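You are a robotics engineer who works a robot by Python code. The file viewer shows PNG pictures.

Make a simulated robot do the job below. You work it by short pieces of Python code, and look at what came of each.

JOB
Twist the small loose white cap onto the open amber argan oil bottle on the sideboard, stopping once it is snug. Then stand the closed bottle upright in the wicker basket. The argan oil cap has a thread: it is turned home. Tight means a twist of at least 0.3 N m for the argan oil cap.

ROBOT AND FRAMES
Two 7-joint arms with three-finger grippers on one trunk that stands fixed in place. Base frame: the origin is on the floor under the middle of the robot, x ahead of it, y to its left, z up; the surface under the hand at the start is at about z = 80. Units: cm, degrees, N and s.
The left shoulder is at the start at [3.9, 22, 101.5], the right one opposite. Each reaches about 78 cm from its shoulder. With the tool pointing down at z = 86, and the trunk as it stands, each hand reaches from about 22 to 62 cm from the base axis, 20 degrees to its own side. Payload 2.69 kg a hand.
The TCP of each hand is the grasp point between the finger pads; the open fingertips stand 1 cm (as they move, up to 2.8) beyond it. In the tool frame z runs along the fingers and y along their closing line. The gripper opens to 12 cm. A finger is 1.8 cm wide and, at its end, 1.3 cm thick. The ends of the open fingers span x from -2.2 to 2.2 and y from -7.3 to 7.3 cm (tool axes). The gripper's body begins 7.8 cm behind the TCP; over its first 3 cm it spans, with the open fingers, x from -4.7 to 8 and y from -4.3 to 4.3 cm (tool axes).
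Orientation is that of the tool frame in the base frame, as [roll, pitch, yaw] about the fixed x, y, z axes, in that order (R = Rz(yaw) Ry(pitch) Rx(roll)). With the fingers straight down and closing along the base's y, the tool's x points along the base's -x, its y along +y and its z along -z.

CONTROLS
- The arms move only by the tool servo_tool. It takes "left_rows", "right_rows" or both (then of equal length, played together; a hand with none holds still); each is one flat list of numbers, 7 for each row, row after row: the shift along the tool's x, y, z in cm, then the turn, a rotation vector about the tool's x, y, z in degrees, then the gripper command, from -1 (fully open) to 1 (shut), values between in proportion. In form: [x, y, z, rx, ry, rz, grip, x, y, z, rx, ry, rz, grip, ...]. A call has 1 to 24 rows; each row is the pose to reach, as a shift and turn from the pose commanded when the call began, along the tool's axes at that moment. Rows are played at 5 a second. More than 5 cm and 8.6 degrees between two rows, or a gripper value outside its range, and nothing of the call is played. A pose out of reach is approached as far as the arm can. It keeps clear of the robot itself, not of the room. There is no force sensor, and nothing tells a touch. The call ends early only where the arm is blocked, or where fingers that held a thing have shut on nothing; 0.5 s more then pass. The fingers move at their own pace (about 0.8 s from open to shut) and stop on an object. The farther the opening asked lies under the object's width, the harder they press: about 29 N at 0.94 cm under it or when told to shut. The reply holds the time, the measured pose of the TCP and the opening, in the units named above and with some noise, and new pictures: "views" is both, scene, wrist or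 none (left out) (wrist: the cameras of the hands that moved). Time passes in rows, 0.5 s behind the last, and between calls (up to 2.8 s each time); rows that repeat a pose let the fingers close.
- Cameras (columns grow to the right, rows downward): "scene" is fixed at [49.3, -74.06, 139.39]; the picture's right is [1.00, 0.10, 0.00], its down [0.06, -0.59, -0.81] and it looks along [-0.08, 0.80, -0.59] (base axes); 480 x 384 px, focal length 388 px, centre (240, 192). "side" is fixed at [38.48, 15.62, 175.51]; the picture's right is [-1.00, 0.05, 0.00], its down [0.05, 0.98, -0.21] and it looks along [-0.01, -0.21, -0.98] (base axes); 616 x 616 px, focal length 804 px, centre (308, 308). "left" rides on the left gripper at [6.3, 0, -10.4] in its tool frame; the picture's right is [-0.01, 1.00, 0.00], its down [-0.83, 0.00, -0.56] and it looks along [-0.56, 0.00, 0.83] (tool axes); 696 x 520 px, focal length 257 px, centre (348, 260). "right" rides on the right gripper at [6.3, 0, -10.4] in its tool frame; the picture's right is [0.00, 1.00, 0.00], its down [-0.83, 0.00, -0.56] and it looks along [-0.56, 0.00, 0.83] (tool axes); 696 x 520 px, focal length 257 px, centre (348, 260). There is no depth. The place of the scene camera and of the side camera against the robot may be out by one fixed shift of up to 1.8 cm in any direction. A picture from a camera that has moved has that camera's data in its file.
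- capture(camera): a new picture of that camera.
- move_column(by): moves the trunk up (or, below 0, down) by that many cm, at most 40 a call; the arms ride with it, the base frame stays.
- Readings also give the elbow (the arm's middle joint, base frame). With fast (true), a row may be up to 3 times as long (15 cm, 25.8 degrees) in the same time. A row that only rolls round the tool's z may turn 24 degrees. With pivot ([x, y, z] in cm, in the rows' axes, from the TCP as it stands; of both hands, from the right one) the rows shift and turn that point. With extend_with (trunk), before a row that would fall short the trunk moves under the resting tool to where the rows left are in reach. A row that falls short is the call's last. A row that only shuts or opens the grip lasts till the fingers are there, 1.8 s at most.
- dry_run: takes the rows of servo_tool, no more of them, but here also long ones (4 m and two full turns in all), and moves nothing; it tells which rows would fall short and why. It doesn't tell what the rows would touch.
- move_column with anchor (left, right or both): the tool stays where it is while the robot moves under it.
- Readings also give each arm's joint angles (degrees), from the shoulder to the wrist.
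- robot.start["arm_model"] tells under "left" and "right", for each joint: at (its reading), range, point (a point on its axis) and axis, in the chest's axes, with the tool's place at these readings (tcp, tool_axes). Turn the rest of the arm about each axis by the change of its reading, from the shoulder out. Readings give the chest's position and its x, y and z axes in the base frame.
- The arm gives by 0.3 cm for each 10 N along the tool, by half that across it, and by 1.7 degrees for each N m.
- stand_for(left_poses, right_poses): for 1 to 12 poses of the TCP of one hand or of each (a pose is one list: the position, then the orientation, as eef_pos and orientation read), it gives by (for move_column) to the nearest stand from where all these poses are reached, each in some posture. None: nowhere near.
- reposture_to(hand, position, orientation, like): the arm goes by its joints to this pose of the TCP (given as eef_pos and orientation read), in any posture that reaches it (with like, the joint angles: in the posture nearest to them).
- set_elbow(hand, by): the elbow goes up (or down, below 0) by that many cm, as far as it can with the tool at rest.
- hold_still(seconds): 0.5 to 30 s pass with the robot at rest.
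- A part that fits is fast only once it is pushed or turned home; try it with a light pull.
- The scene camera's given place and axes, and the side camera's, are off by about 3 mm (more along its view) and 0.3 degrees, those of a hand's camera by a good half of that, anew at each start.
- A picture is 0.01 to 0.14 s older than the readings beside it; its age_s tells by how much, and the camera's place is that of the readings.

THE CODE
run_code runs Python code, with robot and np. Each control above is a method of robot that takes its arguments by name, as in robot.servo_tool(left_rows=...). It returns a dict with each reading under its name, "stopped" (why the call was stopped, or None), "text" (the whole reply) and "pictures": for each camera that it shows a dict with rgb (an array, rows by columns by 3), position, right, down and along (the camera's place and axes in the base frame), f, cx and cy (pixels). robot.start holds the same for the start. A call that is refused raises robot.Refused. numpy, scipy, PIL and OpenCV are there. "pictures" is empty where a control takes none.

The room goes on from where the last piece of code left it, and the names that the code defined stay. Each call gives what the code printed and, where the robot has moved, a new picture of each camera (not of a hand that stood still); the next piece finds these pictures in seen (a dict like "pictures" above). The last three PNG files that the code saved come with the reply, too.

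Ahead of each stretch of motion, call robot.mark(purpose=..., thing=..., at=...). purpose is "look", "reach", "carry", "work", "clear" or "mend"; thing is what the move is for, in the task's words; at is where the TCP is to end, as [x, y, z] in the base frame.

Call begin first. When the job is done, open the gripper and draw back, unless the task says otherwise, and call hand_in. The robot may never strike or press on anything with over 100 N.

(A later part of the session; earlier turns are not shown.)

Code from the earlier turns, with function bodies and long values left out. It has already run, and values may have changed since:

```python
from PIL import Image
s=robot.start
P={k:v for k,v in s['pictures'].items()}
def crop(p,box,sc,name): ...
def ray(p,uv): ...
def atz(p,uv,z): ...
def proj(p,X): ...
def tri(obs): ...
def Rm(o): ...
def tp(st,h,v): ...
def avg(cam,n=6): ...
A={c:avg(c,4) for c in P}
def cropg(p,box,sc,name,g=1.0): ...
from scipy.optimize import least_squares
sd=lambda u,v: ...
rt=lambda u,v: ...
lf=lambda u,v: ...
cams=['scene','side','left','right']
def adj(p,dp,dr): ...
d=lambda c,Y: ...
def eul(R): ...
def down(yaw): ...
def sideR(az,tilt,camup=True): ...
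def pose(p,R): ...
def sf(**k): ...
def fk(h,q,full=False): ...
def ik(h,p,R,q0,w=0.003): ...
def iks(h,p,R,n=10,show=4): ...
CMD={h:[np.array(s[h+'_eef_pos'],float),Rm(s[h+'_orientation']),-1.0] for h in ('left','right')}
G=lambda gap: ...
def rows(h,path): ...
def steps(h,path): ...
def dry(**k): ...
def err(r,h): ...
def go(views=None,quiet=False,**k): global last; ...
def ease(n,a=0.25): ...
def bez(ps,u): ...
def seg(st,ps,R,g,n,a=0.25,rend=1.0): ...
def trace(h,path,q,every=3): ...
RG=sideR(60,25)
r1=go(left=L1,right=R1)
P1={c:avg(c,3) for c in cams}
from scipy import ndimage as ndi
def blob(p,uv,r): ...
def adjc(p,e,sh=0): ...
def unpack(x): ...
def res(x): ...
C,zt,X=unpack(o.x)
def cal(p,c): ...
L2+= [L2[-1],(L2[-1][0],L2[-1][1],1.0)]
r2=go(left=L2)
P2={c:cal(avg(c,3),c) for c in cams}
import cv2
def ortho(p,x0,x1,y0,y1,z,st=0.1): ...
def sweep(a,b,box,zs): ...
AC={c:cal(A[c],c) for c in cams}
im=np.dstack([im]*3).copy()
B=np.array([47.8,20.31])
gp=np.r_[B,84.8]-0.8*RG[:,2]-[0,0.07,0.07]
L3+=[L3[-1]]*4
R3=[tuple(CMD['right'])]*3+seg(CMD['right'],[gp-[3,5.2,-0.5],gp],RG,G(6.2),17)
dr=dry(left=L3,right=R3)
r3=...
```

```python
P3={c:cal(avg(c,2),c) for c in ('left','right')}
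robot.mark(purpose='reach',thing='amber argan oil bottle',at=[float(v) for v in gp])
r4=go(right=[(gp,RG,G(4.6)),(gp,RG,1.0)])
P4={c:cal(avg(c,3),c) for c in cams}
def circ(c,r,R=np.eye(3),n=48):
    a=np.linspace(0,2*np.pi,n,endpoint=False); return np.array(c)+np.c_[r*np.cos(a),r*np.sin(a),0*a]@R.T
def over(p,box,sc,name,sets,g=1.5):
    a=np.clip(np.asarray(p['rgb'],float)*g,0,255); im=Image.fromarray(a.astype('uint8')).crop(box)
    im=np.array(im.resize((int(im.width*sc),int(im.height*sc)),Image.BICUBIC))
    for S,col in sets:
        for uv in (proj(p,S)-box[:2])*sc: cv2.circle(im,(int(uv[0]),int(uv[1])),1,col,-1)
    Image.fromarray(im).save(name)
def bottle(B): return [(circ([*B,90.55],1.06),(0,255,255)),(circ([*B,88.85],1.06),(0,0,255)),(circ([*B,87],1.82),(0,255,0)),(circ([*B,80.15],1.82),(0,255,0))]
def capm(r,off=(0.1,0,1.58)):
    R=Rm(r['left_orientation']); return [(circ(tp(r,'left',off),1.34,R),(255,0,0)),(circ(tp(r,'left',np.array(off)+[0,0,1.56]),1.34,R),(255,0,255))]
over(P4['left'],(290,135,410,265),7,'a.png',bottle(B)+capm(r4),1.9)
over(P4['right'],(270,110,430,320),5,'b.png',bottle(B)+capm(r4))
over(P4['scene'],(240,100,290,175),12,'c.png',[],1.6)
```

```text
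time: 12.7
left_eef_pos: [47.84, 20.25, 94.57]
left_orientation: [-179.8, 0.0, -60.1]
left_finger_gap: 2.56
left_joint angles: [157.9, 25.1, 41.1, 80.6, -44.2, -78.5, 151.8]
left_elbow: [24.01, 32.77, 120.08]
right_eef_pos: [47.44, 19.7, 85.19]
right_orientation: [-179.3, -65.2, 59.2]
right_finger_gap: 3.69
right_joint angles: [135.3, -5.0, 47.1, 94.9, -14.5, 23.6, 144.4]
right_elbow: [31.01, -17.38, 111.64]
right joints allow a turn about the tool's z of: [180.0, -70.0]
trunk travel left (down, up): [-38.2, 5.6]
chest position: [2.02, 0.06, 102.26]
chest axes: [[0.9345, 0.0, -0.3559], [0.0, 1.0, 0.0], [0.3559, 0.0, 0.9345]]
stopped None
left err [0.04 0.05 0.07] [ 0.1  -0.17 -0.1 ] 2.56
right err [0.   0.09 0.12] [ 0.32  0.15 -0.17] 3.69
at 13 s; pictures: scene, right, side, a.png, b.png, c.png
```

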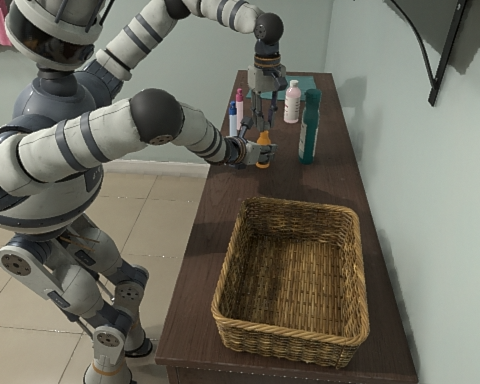

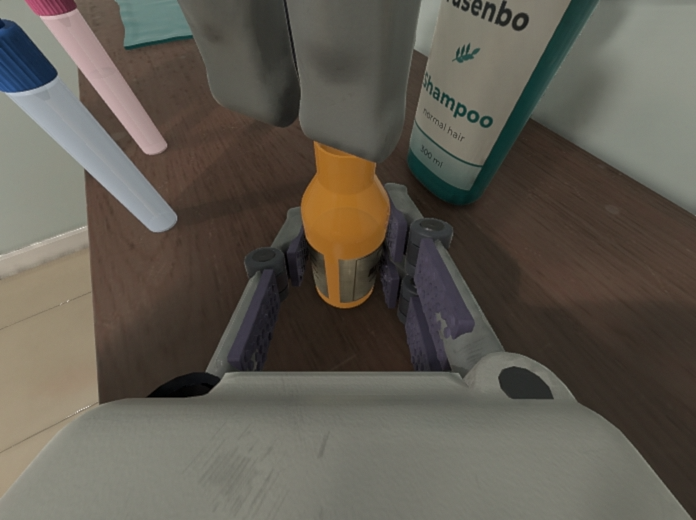

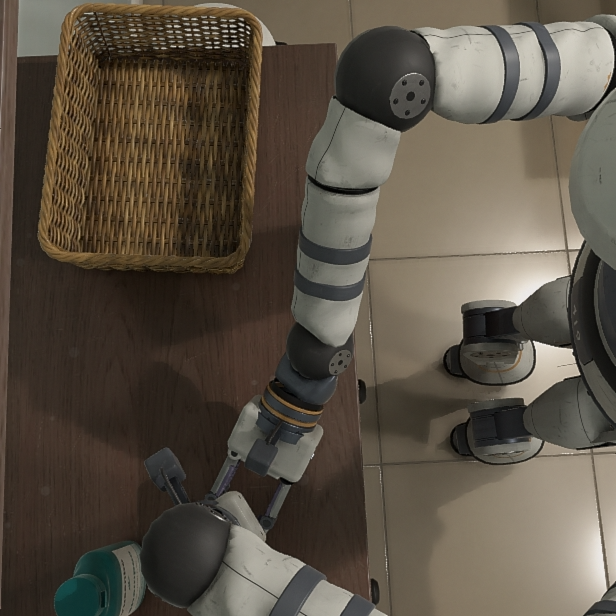

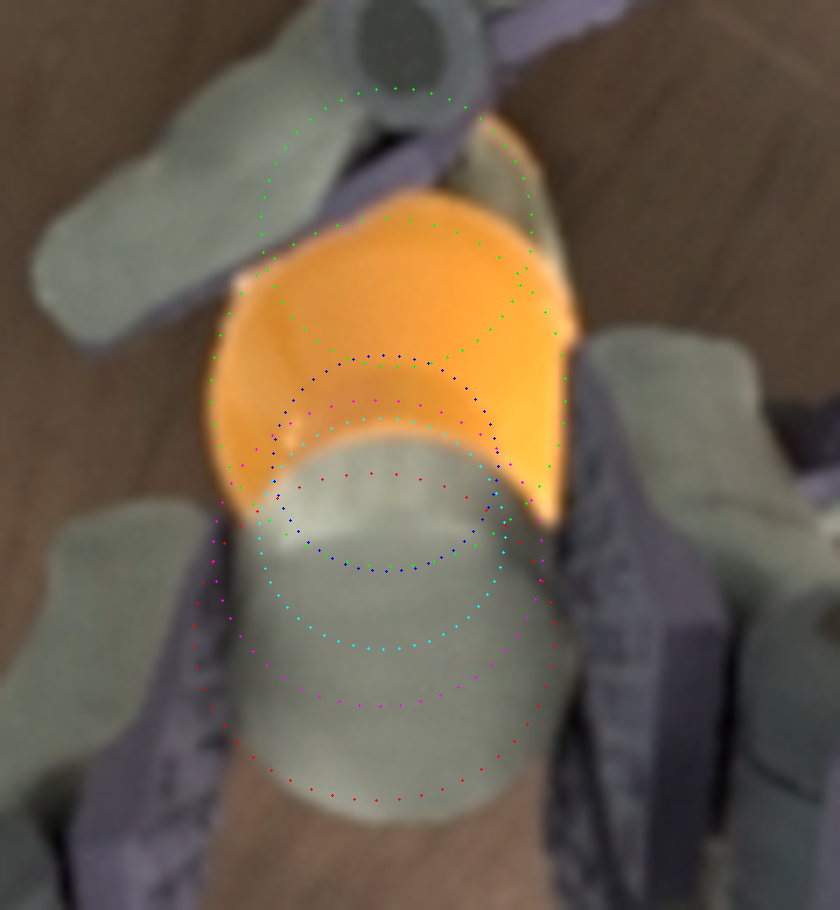

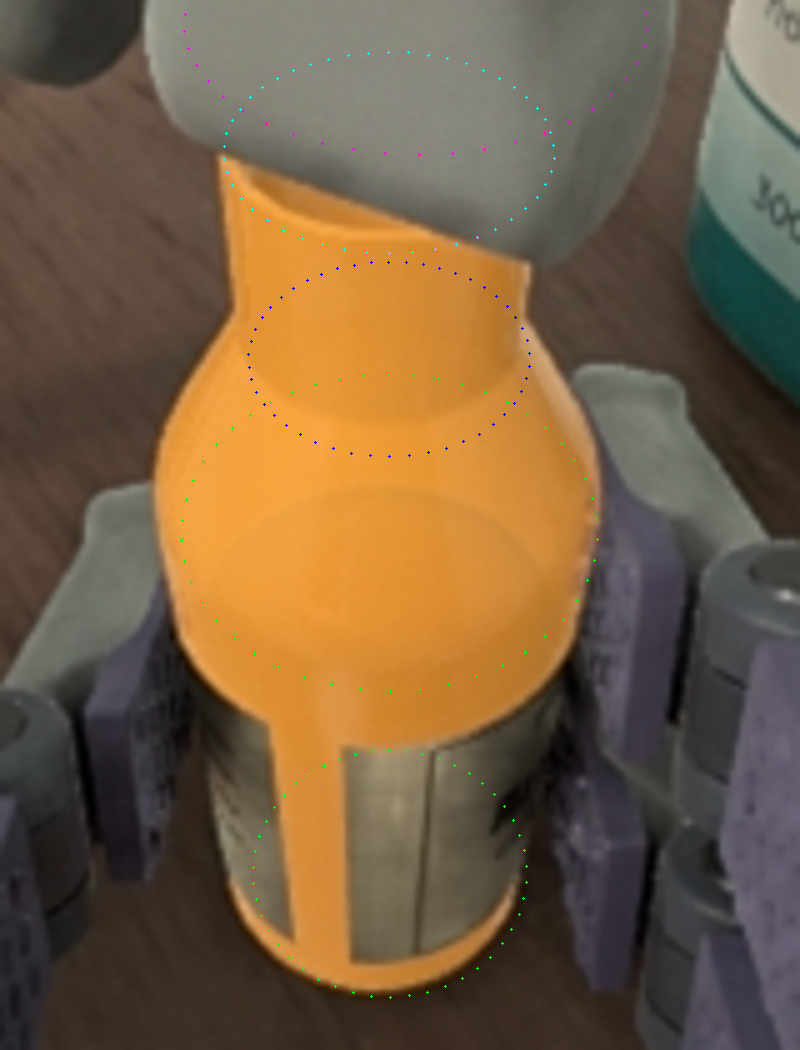

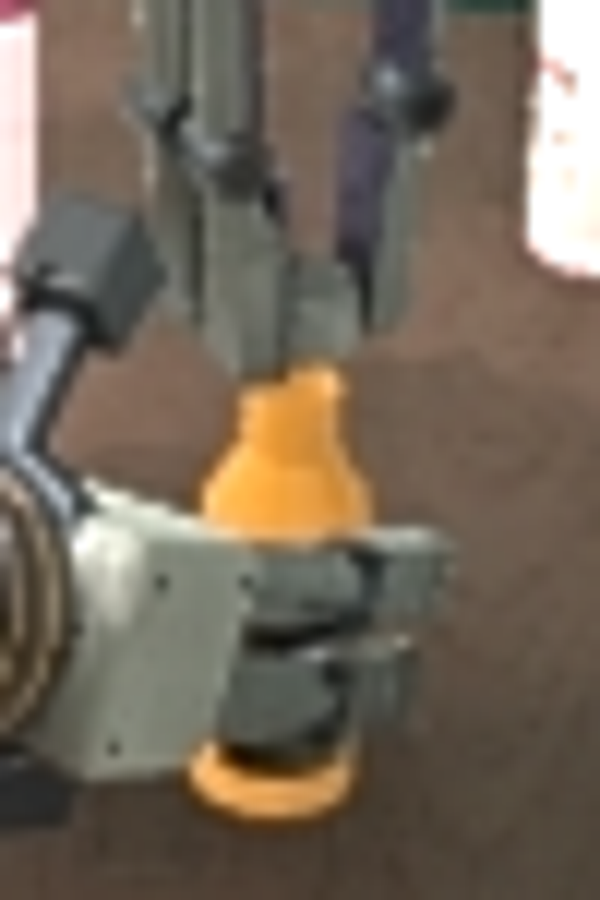

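```python
def intool(p,r,h):
    R=Rm(r[h+'_orientation']); return R.T@(p['position']-np.array(r[h+'_eef_pos'])),R.T@p['right']*100,R.T@p['along']*100
for h in ('left','right'):
    for p,r in ((cal(P[h],h),s),(cal(P1[h],h),r1),(P2[h],r2),(P3[h],r3),(P4[h],r4)): print(h,*intool(p,r,h))
over(P2['left'],(290,170,410,280),7,'a.png',capm(r2),2.2)
over(P3['left'],(290,135,410,265),7,'b.png',bottle(B)+capm(r3),1.9)
over(P3['right'],(270,110,430,320),5,'c.png',bottle(B))
```

```text
left [  5.91   0.26 -10.45] [ -0.92 100.     0.33] [-55.17  -0.79  83.4 ]
left [  6.22   0.11 -10.43] [ -0.65 100.     0.21] [-55.05  -0.54  83.48]
left [  5.94   0.19 -10.33] [ -0.56 100.     0.36] [-54.95  -0.6   83.55]
left [  6.05   0.32 -10.53] [ -0.52 100.     0.56] [-55.03  -0.76  83.49]
left [  6.04   0.31 -10.53] [ -0.52 100.     0.39] [-55.03  -0.62  83.5 ]
right [  6.25   0.06 -10.58] [  0.25 100.    -0.61] [-55.47   0.65  83.2 ]
right [  6.31   0.02 -10.68] [  0.37 100.    -0.35] [-55.23   0.5   83.35]
right [  6.29  -0.02 -10.69] [  0.26 100.    -0.68] [-55.23   0.71  83.35]
right [  6.49  -0.04 -10.65] [  0.35 100.01  -0.14] [-55.18   0.3   83.39]
right [  6.51  -0.05 -10.63] [  0.36 100.    -0.33] [-55.42   0.46  83.24]
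at 13 s; pictures: a.png, b.png, c.png
```

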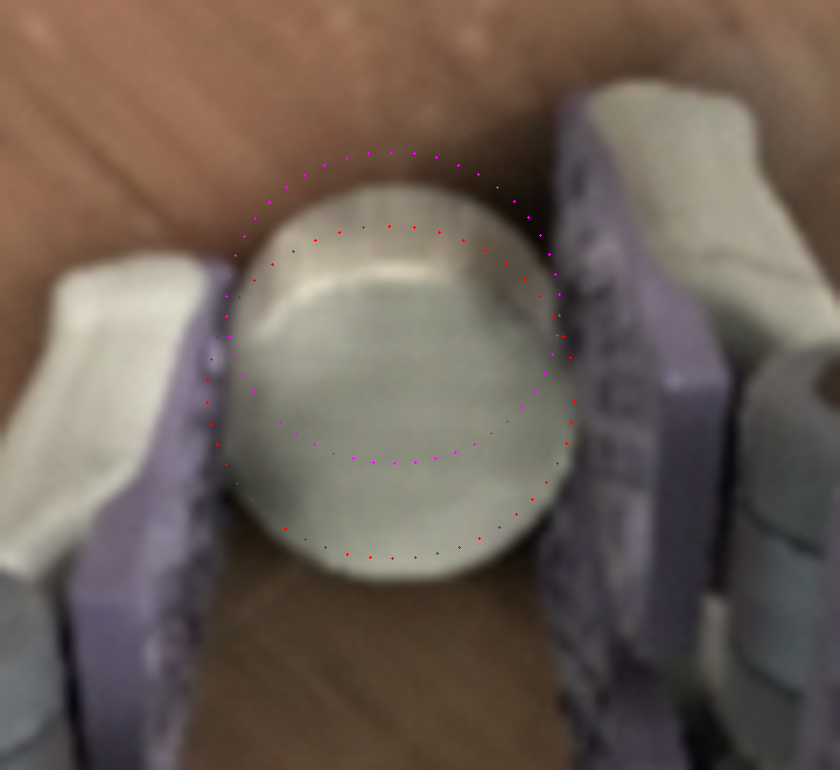

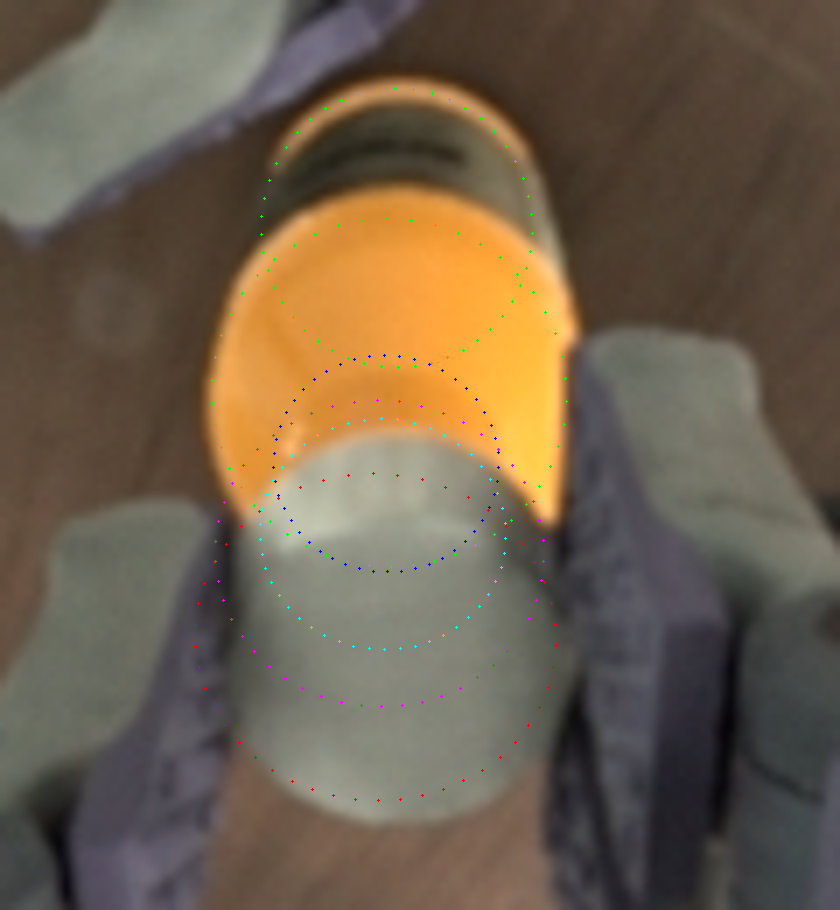

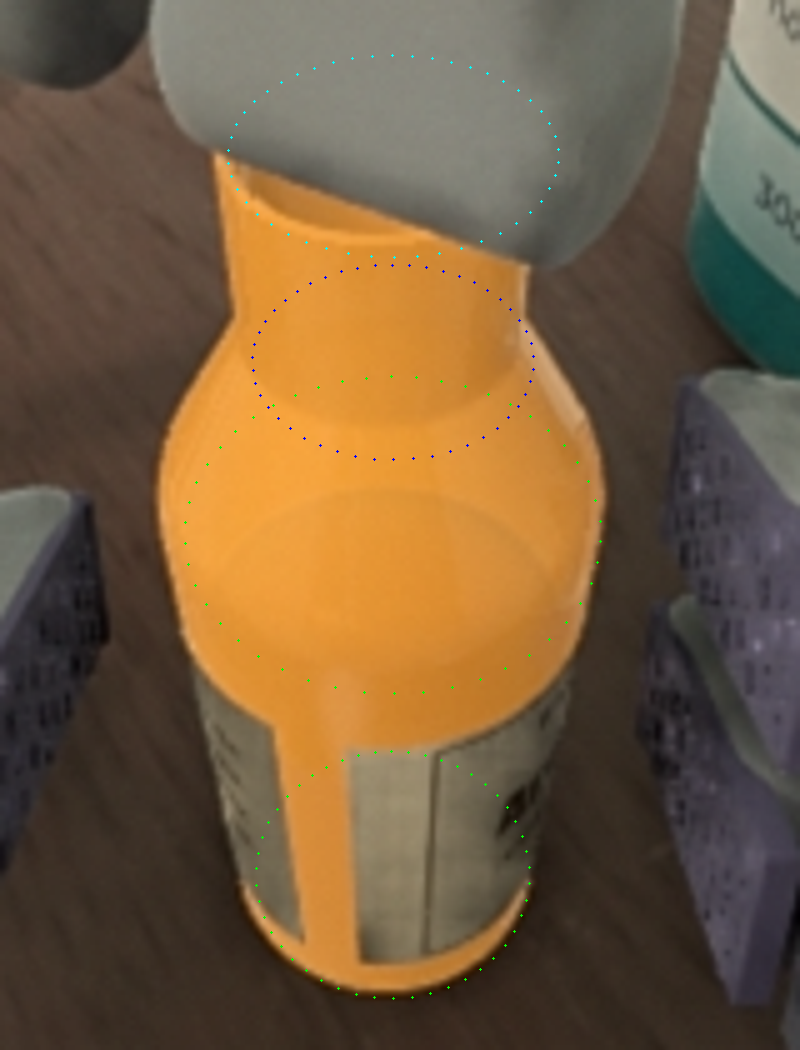

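```python
p1=cal(P1['left'],'left')
cropg(P1['left'],(311,172,381,242),12,'a.png',1.6)
cropg(P2['left'],(312,190,382,260),12,'b.png',2.4)
a=np.asarray(P1['right']['rgb'])[150:200,305:360]; b=np.asarray(P2['right']['rgb'])[150:200,305:360]
Image.fromarray(np.clip(np.hstack([a*1.5,b*1.9]),0,255).astype('uint8')).resize((1320,600),Image.BICUBIC).save('c.png')
def ext(p,S,o,sc): uv=(proj(p,S)-o)*sc; return np.r_[uv.min(0),uv.max(0)]
print(ext(p1,circ(X['cap'],1.33,n=360),(311,172),12),ext(p1,circ(X['cap']-[0,0,1.56],1.33,n=360),(311,172),12))
print(ext(P2['left'],circ(X['cap'],1.33,n=360),(312,190),12),ext(P2['left'],circ(X['cap']-[0,0,1.56],1.33,n=360),(312,190),12))
print('T4',(proj(P3['left'],X['T4'])-(290,135))*7)
```

```text
[157.65 222.82 682.4  715.64] [179.33 126.95 663.65 591.35]
[113.4  146.36 737.66 712.7 ] [142.23  19.7  710.08 549.65]
T4 [112.84 313.11]
at 13 s; pictures: a.png, b.png, c.png
```

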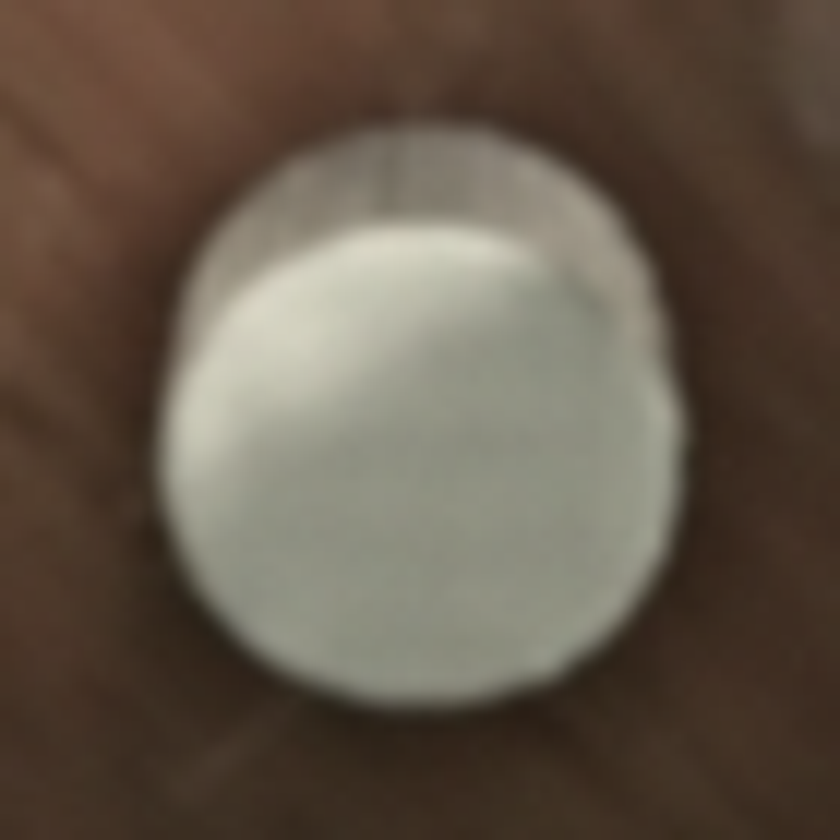

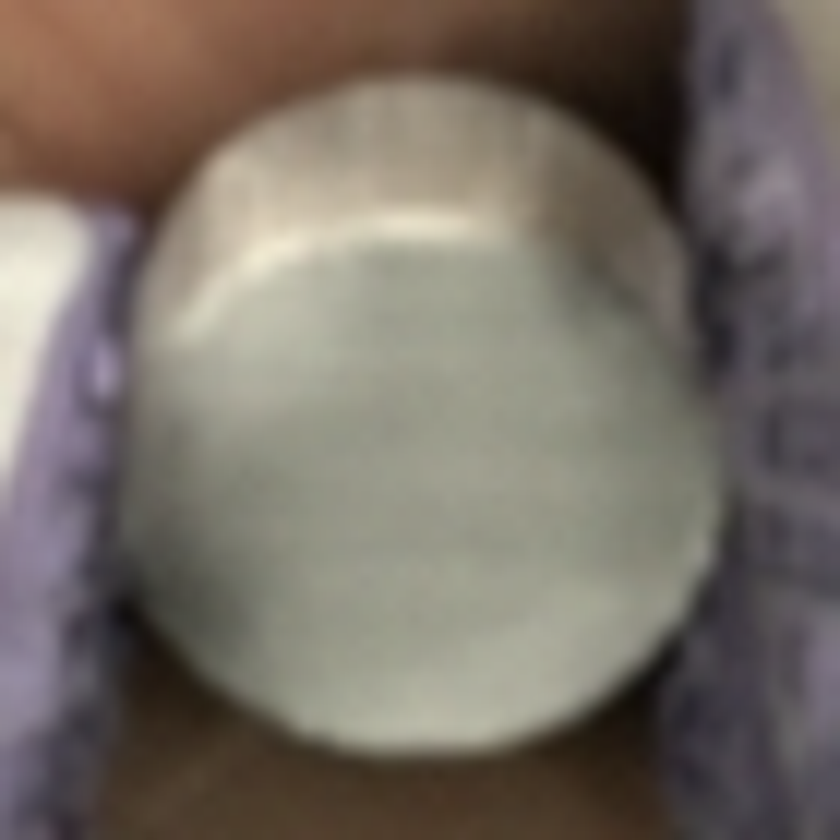

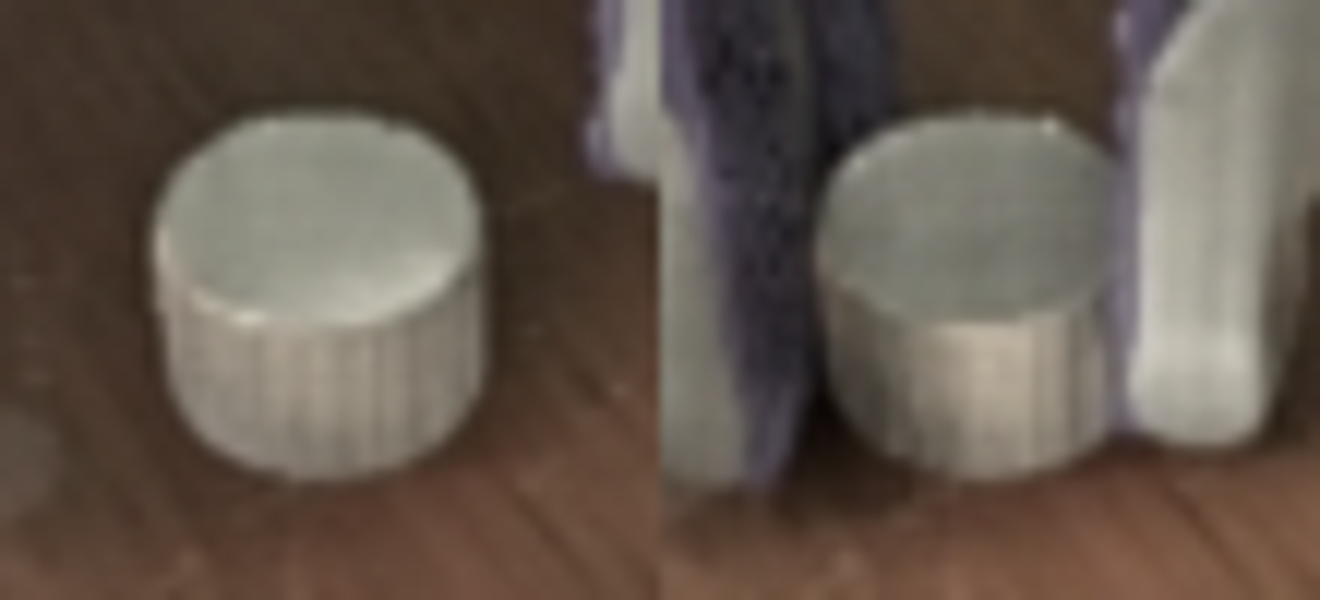

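```python
# fixed camera-in-tool for the left (from the view in which the fingers were fitted)
Rl=Rm(r1['left_orientation']); LT={'position':Rl.T@(p1['position']-np.array(r1['left_eef_pos'])),**{k:Rl.T@p1[k] for k in ('right','down','along')},'f':257.,'cx':348.,'cy':260.}
def f(x):
    a=ext(LT,circ(x,1.33,n=360),(312,190),12); b=ext(LT,circ(x+[0,0,1.56],1.33,n=360),(312,190),12)
    return np.r_[(a[0]+a[2])/2-420,a[1]-212,a[3]-762,b[1]-75,(x[2]-1.58)*100]
o=least_squares(f,[0,0,1.58]); capT=o.x; print('cap in tool',capT,o.fun)
def edge(p,box):
    a=np.asarray(p['rgb'],float); m=(a[...,0]-a[...,2])/(a.sum(-1)+20)
    m=cv2.resize(m[box[1]:box[3],box[0]:box[2]],None,fx=8,fy=8,interpolation=cv2.INTER_CUBIC)>0.27
    return m
m=edge(P4['left'],(290,135,410,265))
for v in (170,175,180,185,190,195): 
    k=np.where(m[(v-135)*8])[0]; print('L',v,290+k[0]/8,290+(k[-1]+1)/8)
m=edge(P3['left'],(290,135,410,265))
for v in (148,150,152,165,170,175,180,182,190): 
    k=np.where(m[(v-135)*8])[0]
    if len(k): print('L3',v,290+k[0]/8,290+(k[-1]+1)/8,290+(k[0]+k[-1]+1)/16)
m=edge(P4['right'],(270,110,430,320))
for v in (165,170,190,200,210,220,230,300,304): 
    k=np.where(m[(v-110)*8])[0]; print('R',v,270+k[0]/8,270+(k[-1]+1)/8,270+(k[0]+k[-1]+1)/16)
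for off in ((0,0),(0.15,0),(0.3,0),(0.15,-0.15)):
    print(off,[ext(LT,circ([*off,94.57-z],r,n=360),(0,0),1) for z,r in ((80.2,1.9),(87.0,1.9))])
# left fingertips in the right camera
tips=np.array([tp(r4,'left',[x,y,2.72]) for y in (1.3,2.3) for x in np.r_[np.linspace(-2.2,-.4,8),np.linspace(.4,2.2,8)]])
over(P4['right'],(180,60,440,240),4,'a.png',bottle(B)+[(tips,(255,0,0))])
for r in (r1,r2,r4):
    CH={'p':np.array(r['chest position']),'R':np.array(r['chest axes']).T}
    print(fk('left',r['left_joint angles'])[0],r['left_eef_pos'],fk('right',r['right_joint angles'])[0],r['right_eef_pos'])
```

```text
cap in tool [ 0.08 -0.01  1.57] [ 0.   -2.06 -2.11  4.04 -1.27]
L 170 335.75 364.25
L 175 328.375 367.875
L 180 324.875 373.25
L 185 320.25 370.875
L 190 319.0 370.5
L 195 319.375 370.375
L3 148 336.875 358.25 347.5625
L3 150 359.875 361.5 360.6875
L3 152 362.375 363.625 363.0
L3 165 335.625 358.25 346.9375
L3 170 330.75 364.25 347.5
L3 175 326.5 368.0 347.25
L3 180 321.5 373.25 347.375
L3 182 320.625 370.625 345.625
L3 190 318.75 370.5 344.625
R 165 315.375 374.25 344.8125
R 170 316.125 373.625 344.875
R 190 304.5 379.625 342.0625
R 200 300.75 385.625 343.1875
R 210 302.0 388.625 345.3125
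R 220 303.75 387.0 345.375
R 230 305.875 384.625 345.25
R 300 321.5 368.125 344.8125
R 304 326.0 363.75 344.875
(0, 0) [array([327.6 , 148.13, 368.12, 189.81]), array([321.11, 166.92, 374.12, 218.72])]
(0.15, 0) [array([327.52, 146.33, 368.17, 188.29]), array([320.97, 164.62, 374.23, 216.89])]
(0.3, 0) [array([327.44, 144.51, 368.23, 186.77]), array([320.84, 162.29, 374.33, 215.04])]
(0.15, -0.15) [array([325.92, 146.34, 366.57, 188.3 ]), array([318.87, 164.63, 372.12, 216.9 ])]
[42.95 15.04 85.85] [42.94, 15.08, 85.82] [37.47  2.54 88.03] [37.48, 2.48, 88.06]
[43.06 15.07 83.1 ] [43.1, 15.02, 83.17] [37.47  2.55 88.03] [37.49, 2.47, 88.08]
[47.78 20.31 94.63] [47.84, 20.25, 94.57] [47.49 19.72 85.22] [47.44, 19.7, 85.19]
at 13 s; pictures: a.png
```

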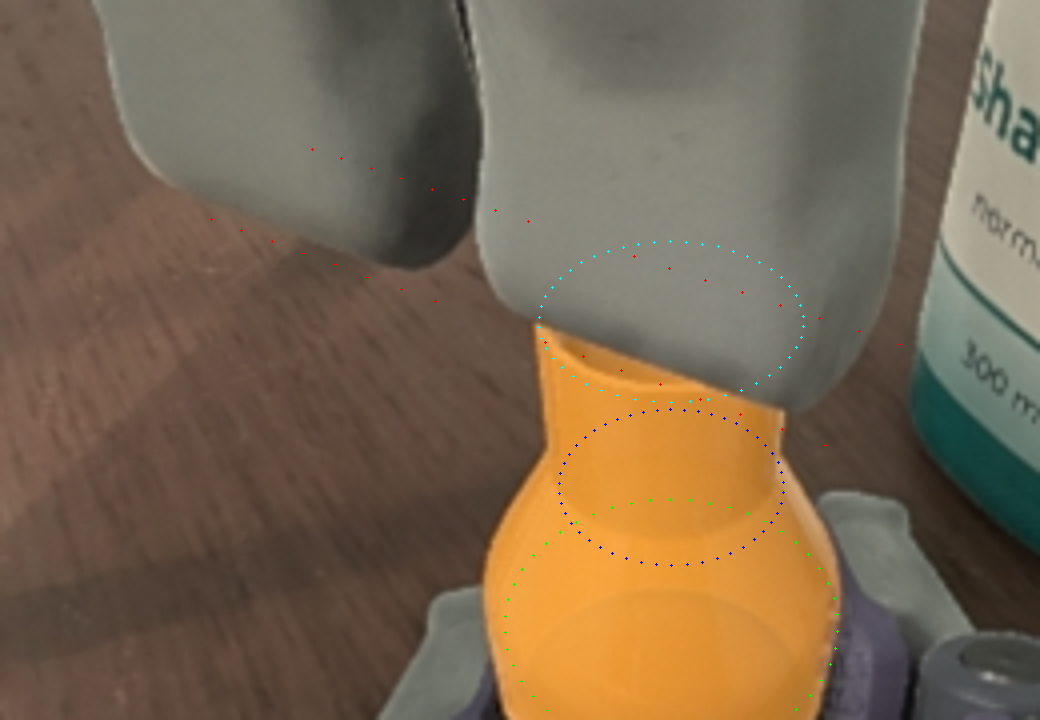

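```python
robot.mark(purpose='carry',thing='small white cap',at=[47.83,20.3,93.1])
r5=go(left=seg(CMD['left'],[[47.81,20.25,93.05]],down(300),1.0,5))
P5={c:cal(avg(c,2),c) for c in cams}
over(P5['left'],(290,135,410,265),7,'a.png',[],1.9)
over(P5['right'],(180,60,440,280),4,'b.png',[])
over(P5['scene'],(240,100,290,175),12,'c.png',[],1.6)
```

```text
time: 14.0
left_eef_pos: [47.83, 20.19, 93.19]
left_orientation: [-179.9, 0.0, -60.1]
left_finger_gap: 2.56
left_joint angles: [156.5, 26.0, 41.7, 82.2, -46.0, -76.9, 153.0]
left_elbow: [24.22, 33.03, 119.42]
right_eef_pos: [47.44, 19.7, 85.19]
right_orientation: [-179.3, -65.1, 59.3]
right_finger_gap: 3.69
right_joint angles: [135.5, -5.1, 47.1, 95.0, -14.4, 23.6, 144.4]
right_elbow: [31.01, -17.38, 111.64]
left joints allow a turn about the tool's z of: [340.0, -70.0]
trunk travel left (down, up): [-38.2, 5.6]
chest position: [2.04, 0.07, 102.22]
chest axes: [[0.9341, 0.0, -0.3571], [0.0, 1.0, -0.0001], [0.3571, 0.0001, 0.9341]]
stopped None
left err [ 0.02 -0.06  0.14] [ 0.05 -0.09 -0.1 ] 2.56
right err [0.   0.09 0.12] [ 0.24  0.2  -0.07] 3.69
at 14 s; pictures: scene, left, side, a.png, b.png, c.png
```

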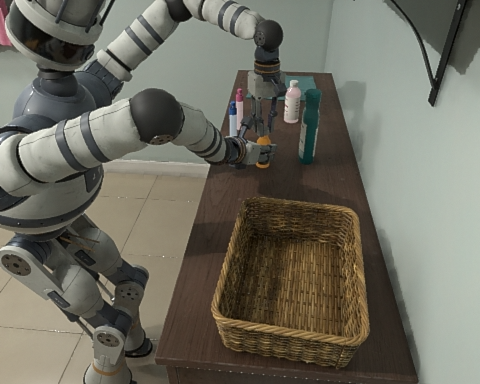

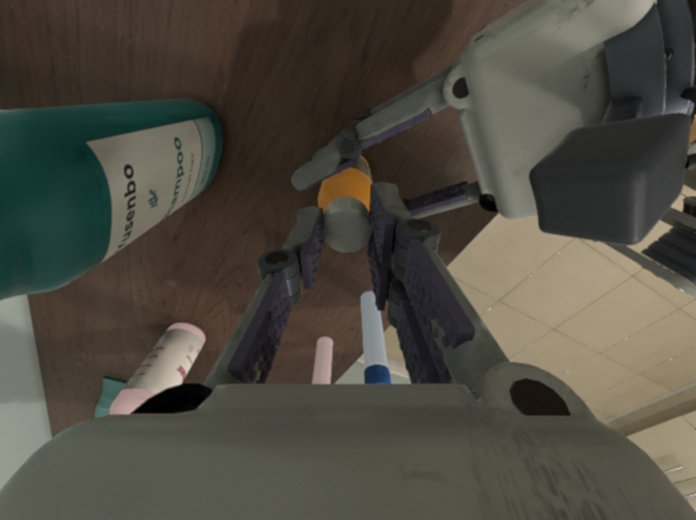

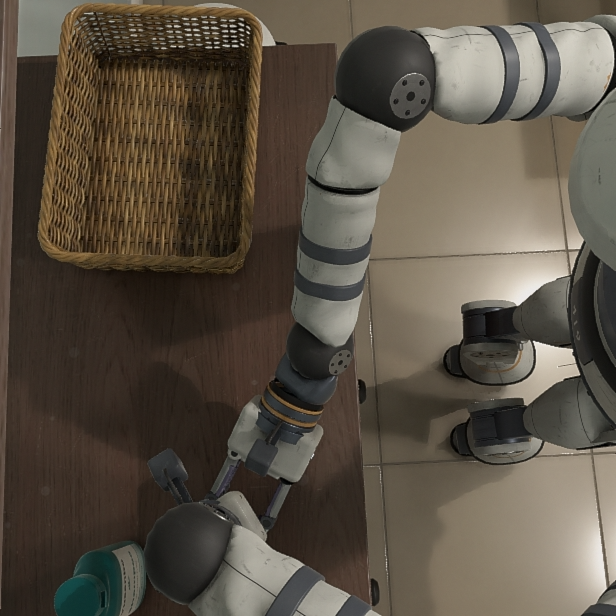

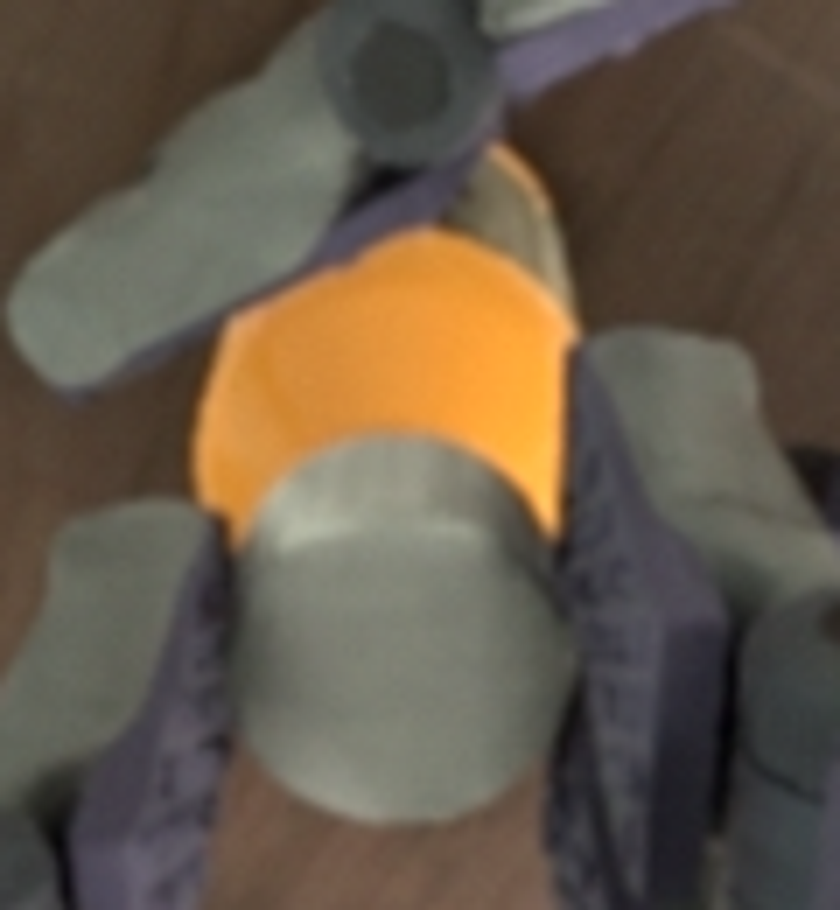

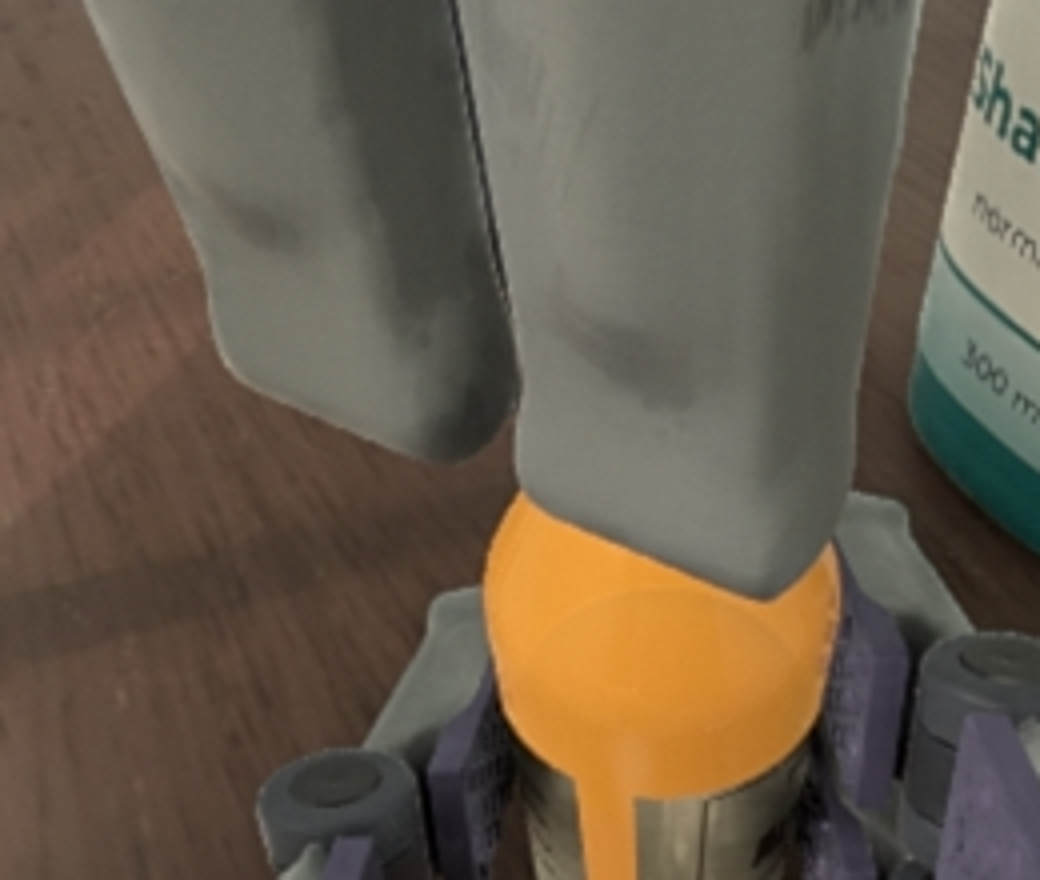

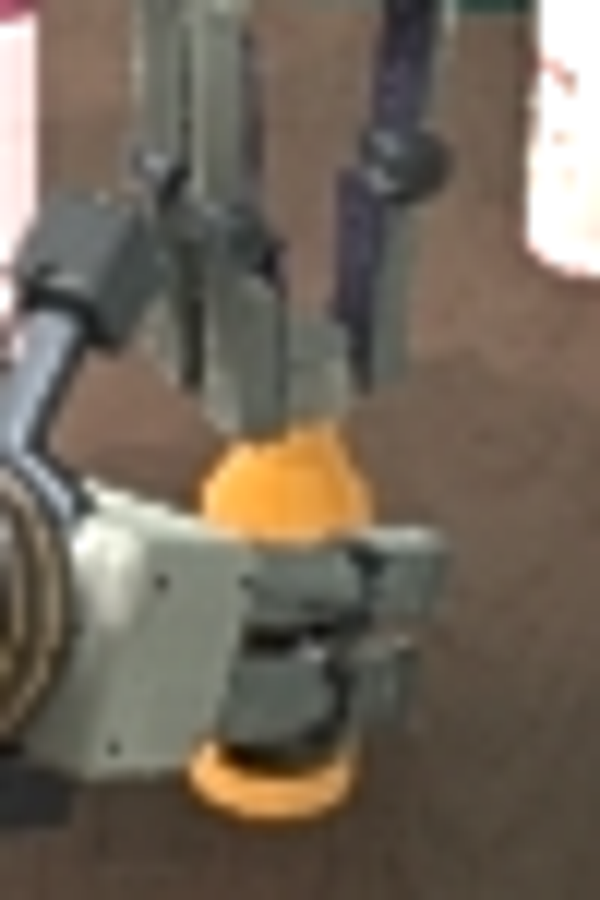

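```python
robot.mark(purpose='work',thing='small white cap',at=[47.83,20.25,92.5])
r6=go(left=seg(CMD['left'],[[47.81,20.25,92.35]],down(300),1.0,3))
def snap():
    Q={c:cal(avg(c,2),c) for c in ('left','right','scene')}
    over(Q['left'],(290,135,410,265),7,'a.png',[],1.9)
    over(Q['right'],(220,60,480,320),3.5,'b.png',[])
    over(Q['scene'],(240,100,290,175),12,'c.png',[],1.6)
    return Q
P6=snap()
def fkr(r,h):
    global CH
    CH={'p':np.array(r['chest position']),'R':np.array(r['chest axes']).T}; p,R=fk(h,r[h+'_joint angles']); return p,eul(R)
print(fkr(r5,'left'),fkr(r6,'left'),P5['left']['position'],P6['left']['position'])
```

```text
time: 14.9
left_eef_pos: [47.82, 20.25, 92.71]
left_orientation: [-180.0, 0.2, -60.1]
left_finger_gap: 2.56
left_joint angles: [156.0, 25.8, 41.4, 82.1, -45.9, -76.6, 152.9]
left_elbow: [24.55, 32.83, 119.13]
right_eef_pos: [47.45, 19.67, 85.18]
right_orientation: [-179.8, -65.2, 59.6]
right_finger_gap: 3.69
right_joint angles: [135.4, -5.2, 47.0, 94.9, -14.4, 23.7, 144.3]
right_elbow: [31.24, -17.24, 111.67]
left joints allow a turn about the tool's z of: [340.0, -70.0]
trunk travel left (down, up): [-38.2, 5.6]
chest position: [2.01, -0.11, 102.38]
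chest axes: [[0.9345, 0.0001, -0.3559], [0.0, 1.0, 0.0001], [0.3559, -0.0001, 0.9345]]
stopped None
left err [0.01 0.   0.36] [ 0.17  0.1  -0.1 ] 2.56
right err [0.01 0.06 0.11] [ 0.22 -0.03 -0.22] 3.69
(array([47.8 , 20.32, 93.16]), array([-179.83,   -0.06,  -60.18])) (array([47.81, 20.16, 92.92]), array([179.96,   0.15, -60.13])) [ 50.65  14.93 103.61] [ 50.55  14.8  102.96]
at 15 s; pictures: scene, left, side, a.png, b.png, c.png
```

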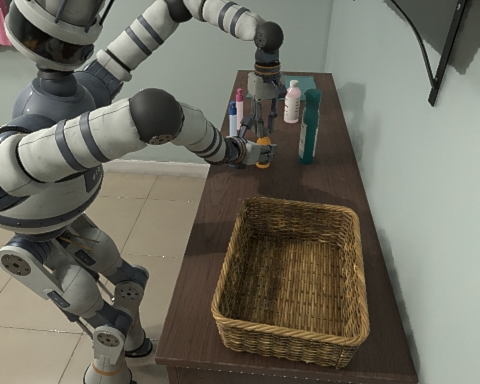

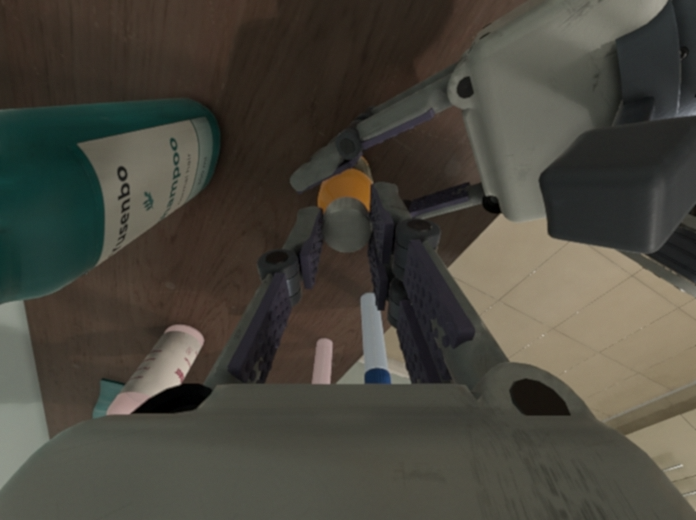

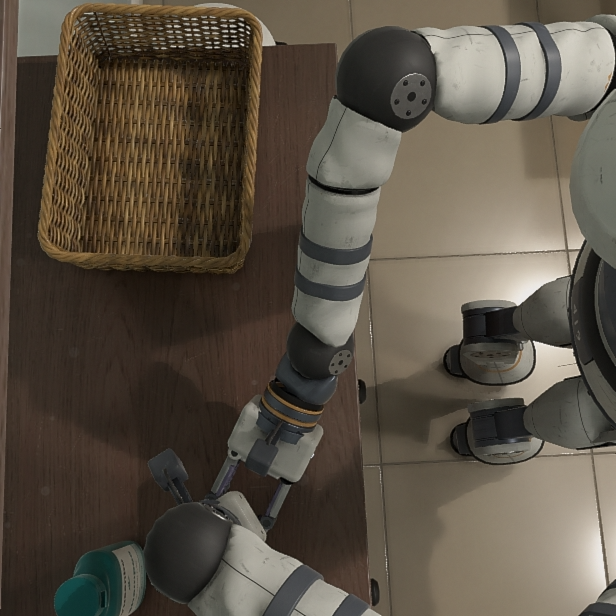

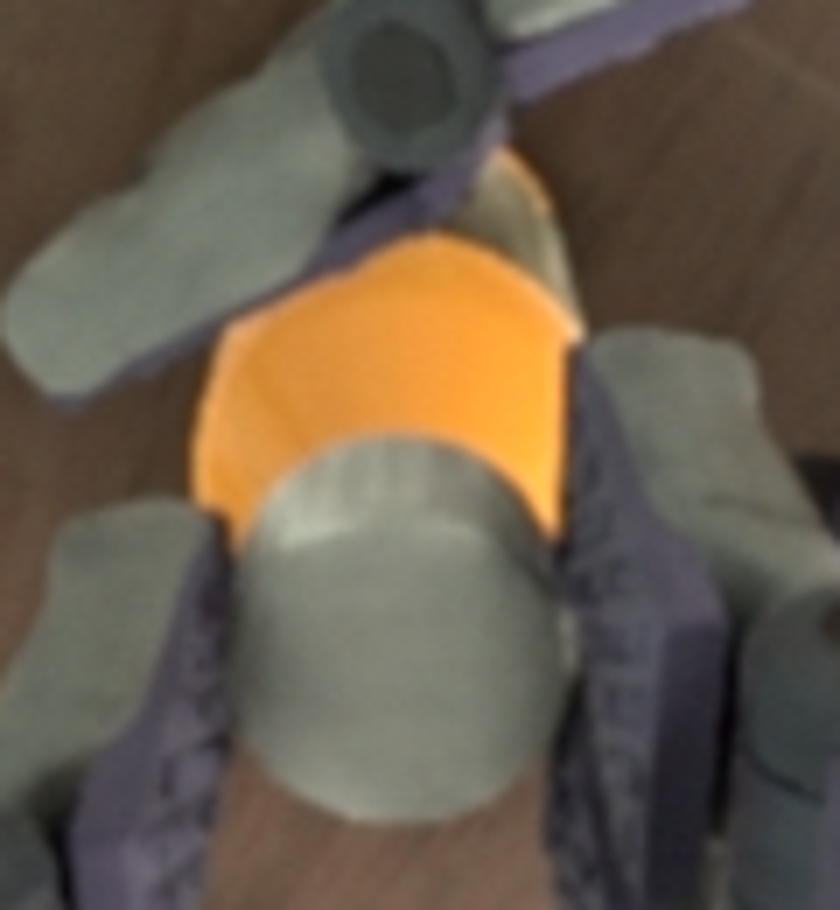

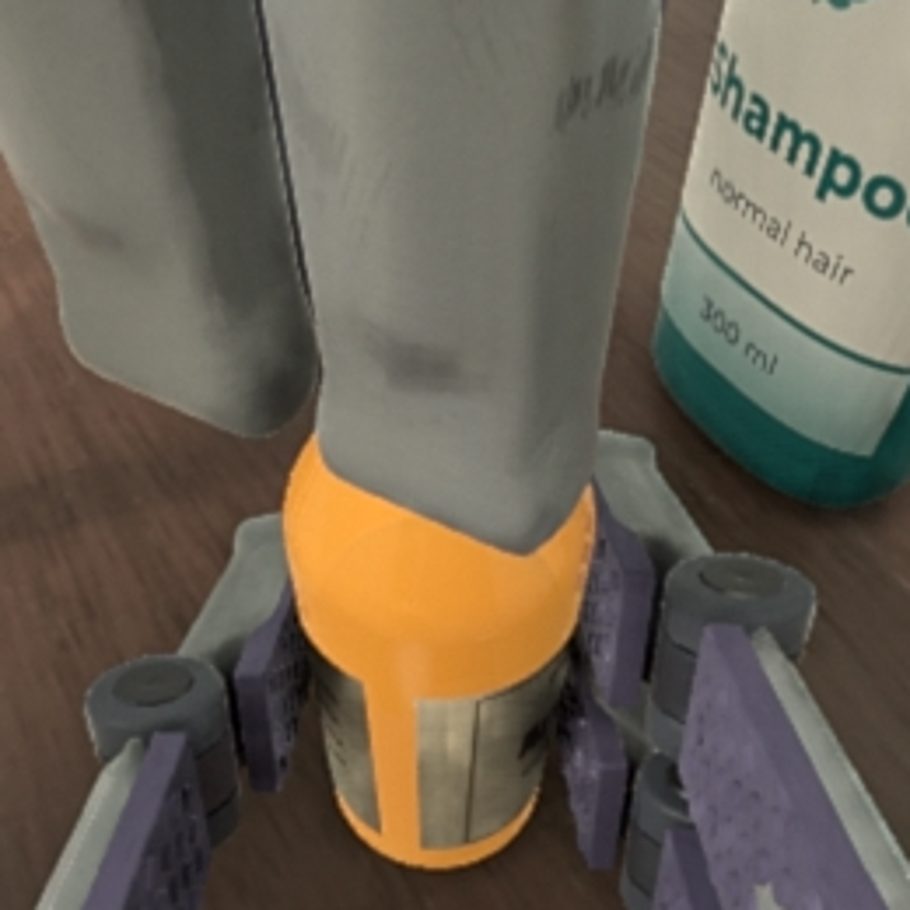

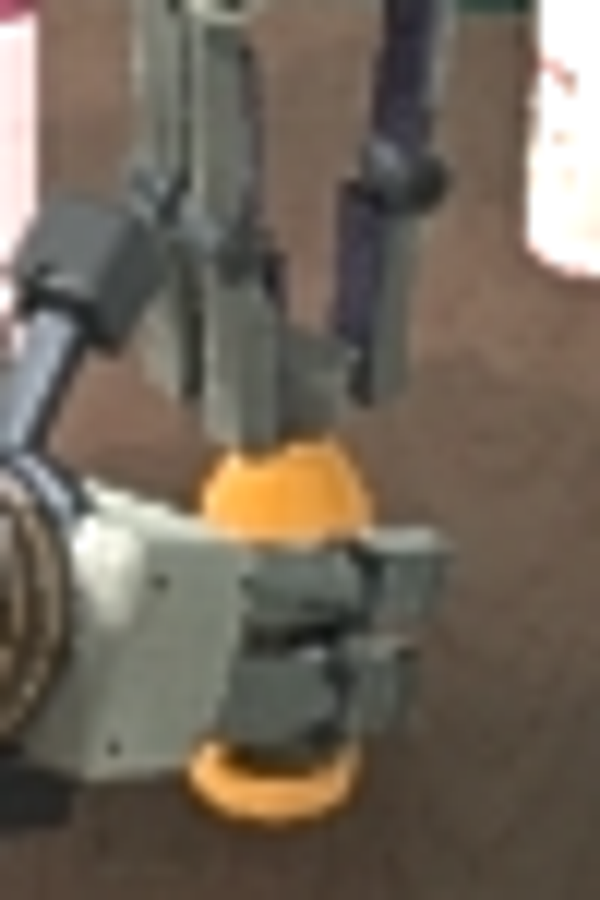

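```python
YAW=300
def twist(by,n,quiet=True,a=0.15):
    global YAW
    p=CMD['left'][0]; path=[(p,down(YAW-by*u),CMD['left'][2]) for u in ease(n,a)]
    r=go(left=path,quiet=quiet); YAW-=by
    print('YAW',YAW,r['left_eef_pos'],r['left_orientation'],r['left_joint angles'],fkr(r,'left'),r['right_joint angles'])
    return r
dr=dry(left=[(CMD['left'][0],down(YAW-170*u),1.0) for u in ease(12,.15)])
if 'every row is in reach' in dr['text']:
    robot.mark(purpose='work',thing='small white cap',at=[47.83,20.25,92.5])
    r7=twist(170,12,False); P7=snap()
```

```text
{'left': array([ 0. , 16.6])}
every row is in reach
time: 17.7
left_eef_pos: [47.74, 20.19, 92.66]
left_orientation: [-179.9, 0.1, 130.0]
left_finger_gap: 2.56
left_joint angles: [142.7, 34.6, 65.9, 82.5, -63.9, -89.0, -7.9]
left_elbow: [26.29, 36.58, 113.67]
right_eef_pos: [47.42, 19.72, 85.18]
right_orientation: [179.7, -65.1, 60.2]
right_finger_gap: 3.69
right_joint angles: [136.0, -5.5, 46.8, 95.1, -14.0, 23.8, 144.2]
right_elbow: [30.92, -17.01, 111.9]
left joints allow a turn about the tool's z of: [170.0, -240.0]
trunk travel left (down, up): [-38.2, 5.6]
chest position: [2.05, -0.02, 102.2]
chest axes: [[0.9337, 0.0, -0.3581], [0.0, 1.0, 0.0001], [0.3581, -0.0001, 0.9337]]
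stopped None
left err [-0.07 -0.06  0.31] [-0.14  0.01 -0.  ] 2.56
right err [-0.02  0.11  0.11] [ 0.02 -0.16 -0.07] 3.69
YAW 130 [47.74, 20.19, 92.66] [-179.9, 0.1, 130.0] [142.7, 34.6, 65.9, 82.5, -63.9, -89.0, -7.9] (array([47.8 , 20.24, 92.6 ]), array([-179.93,   -0.02,  129.96])) [136.0, -5.5, 46.8, 95.1, -14.0, 23.8, 144.2]
at 18 s; pictures: scene, left, side, a.png, b.png, c.png
```

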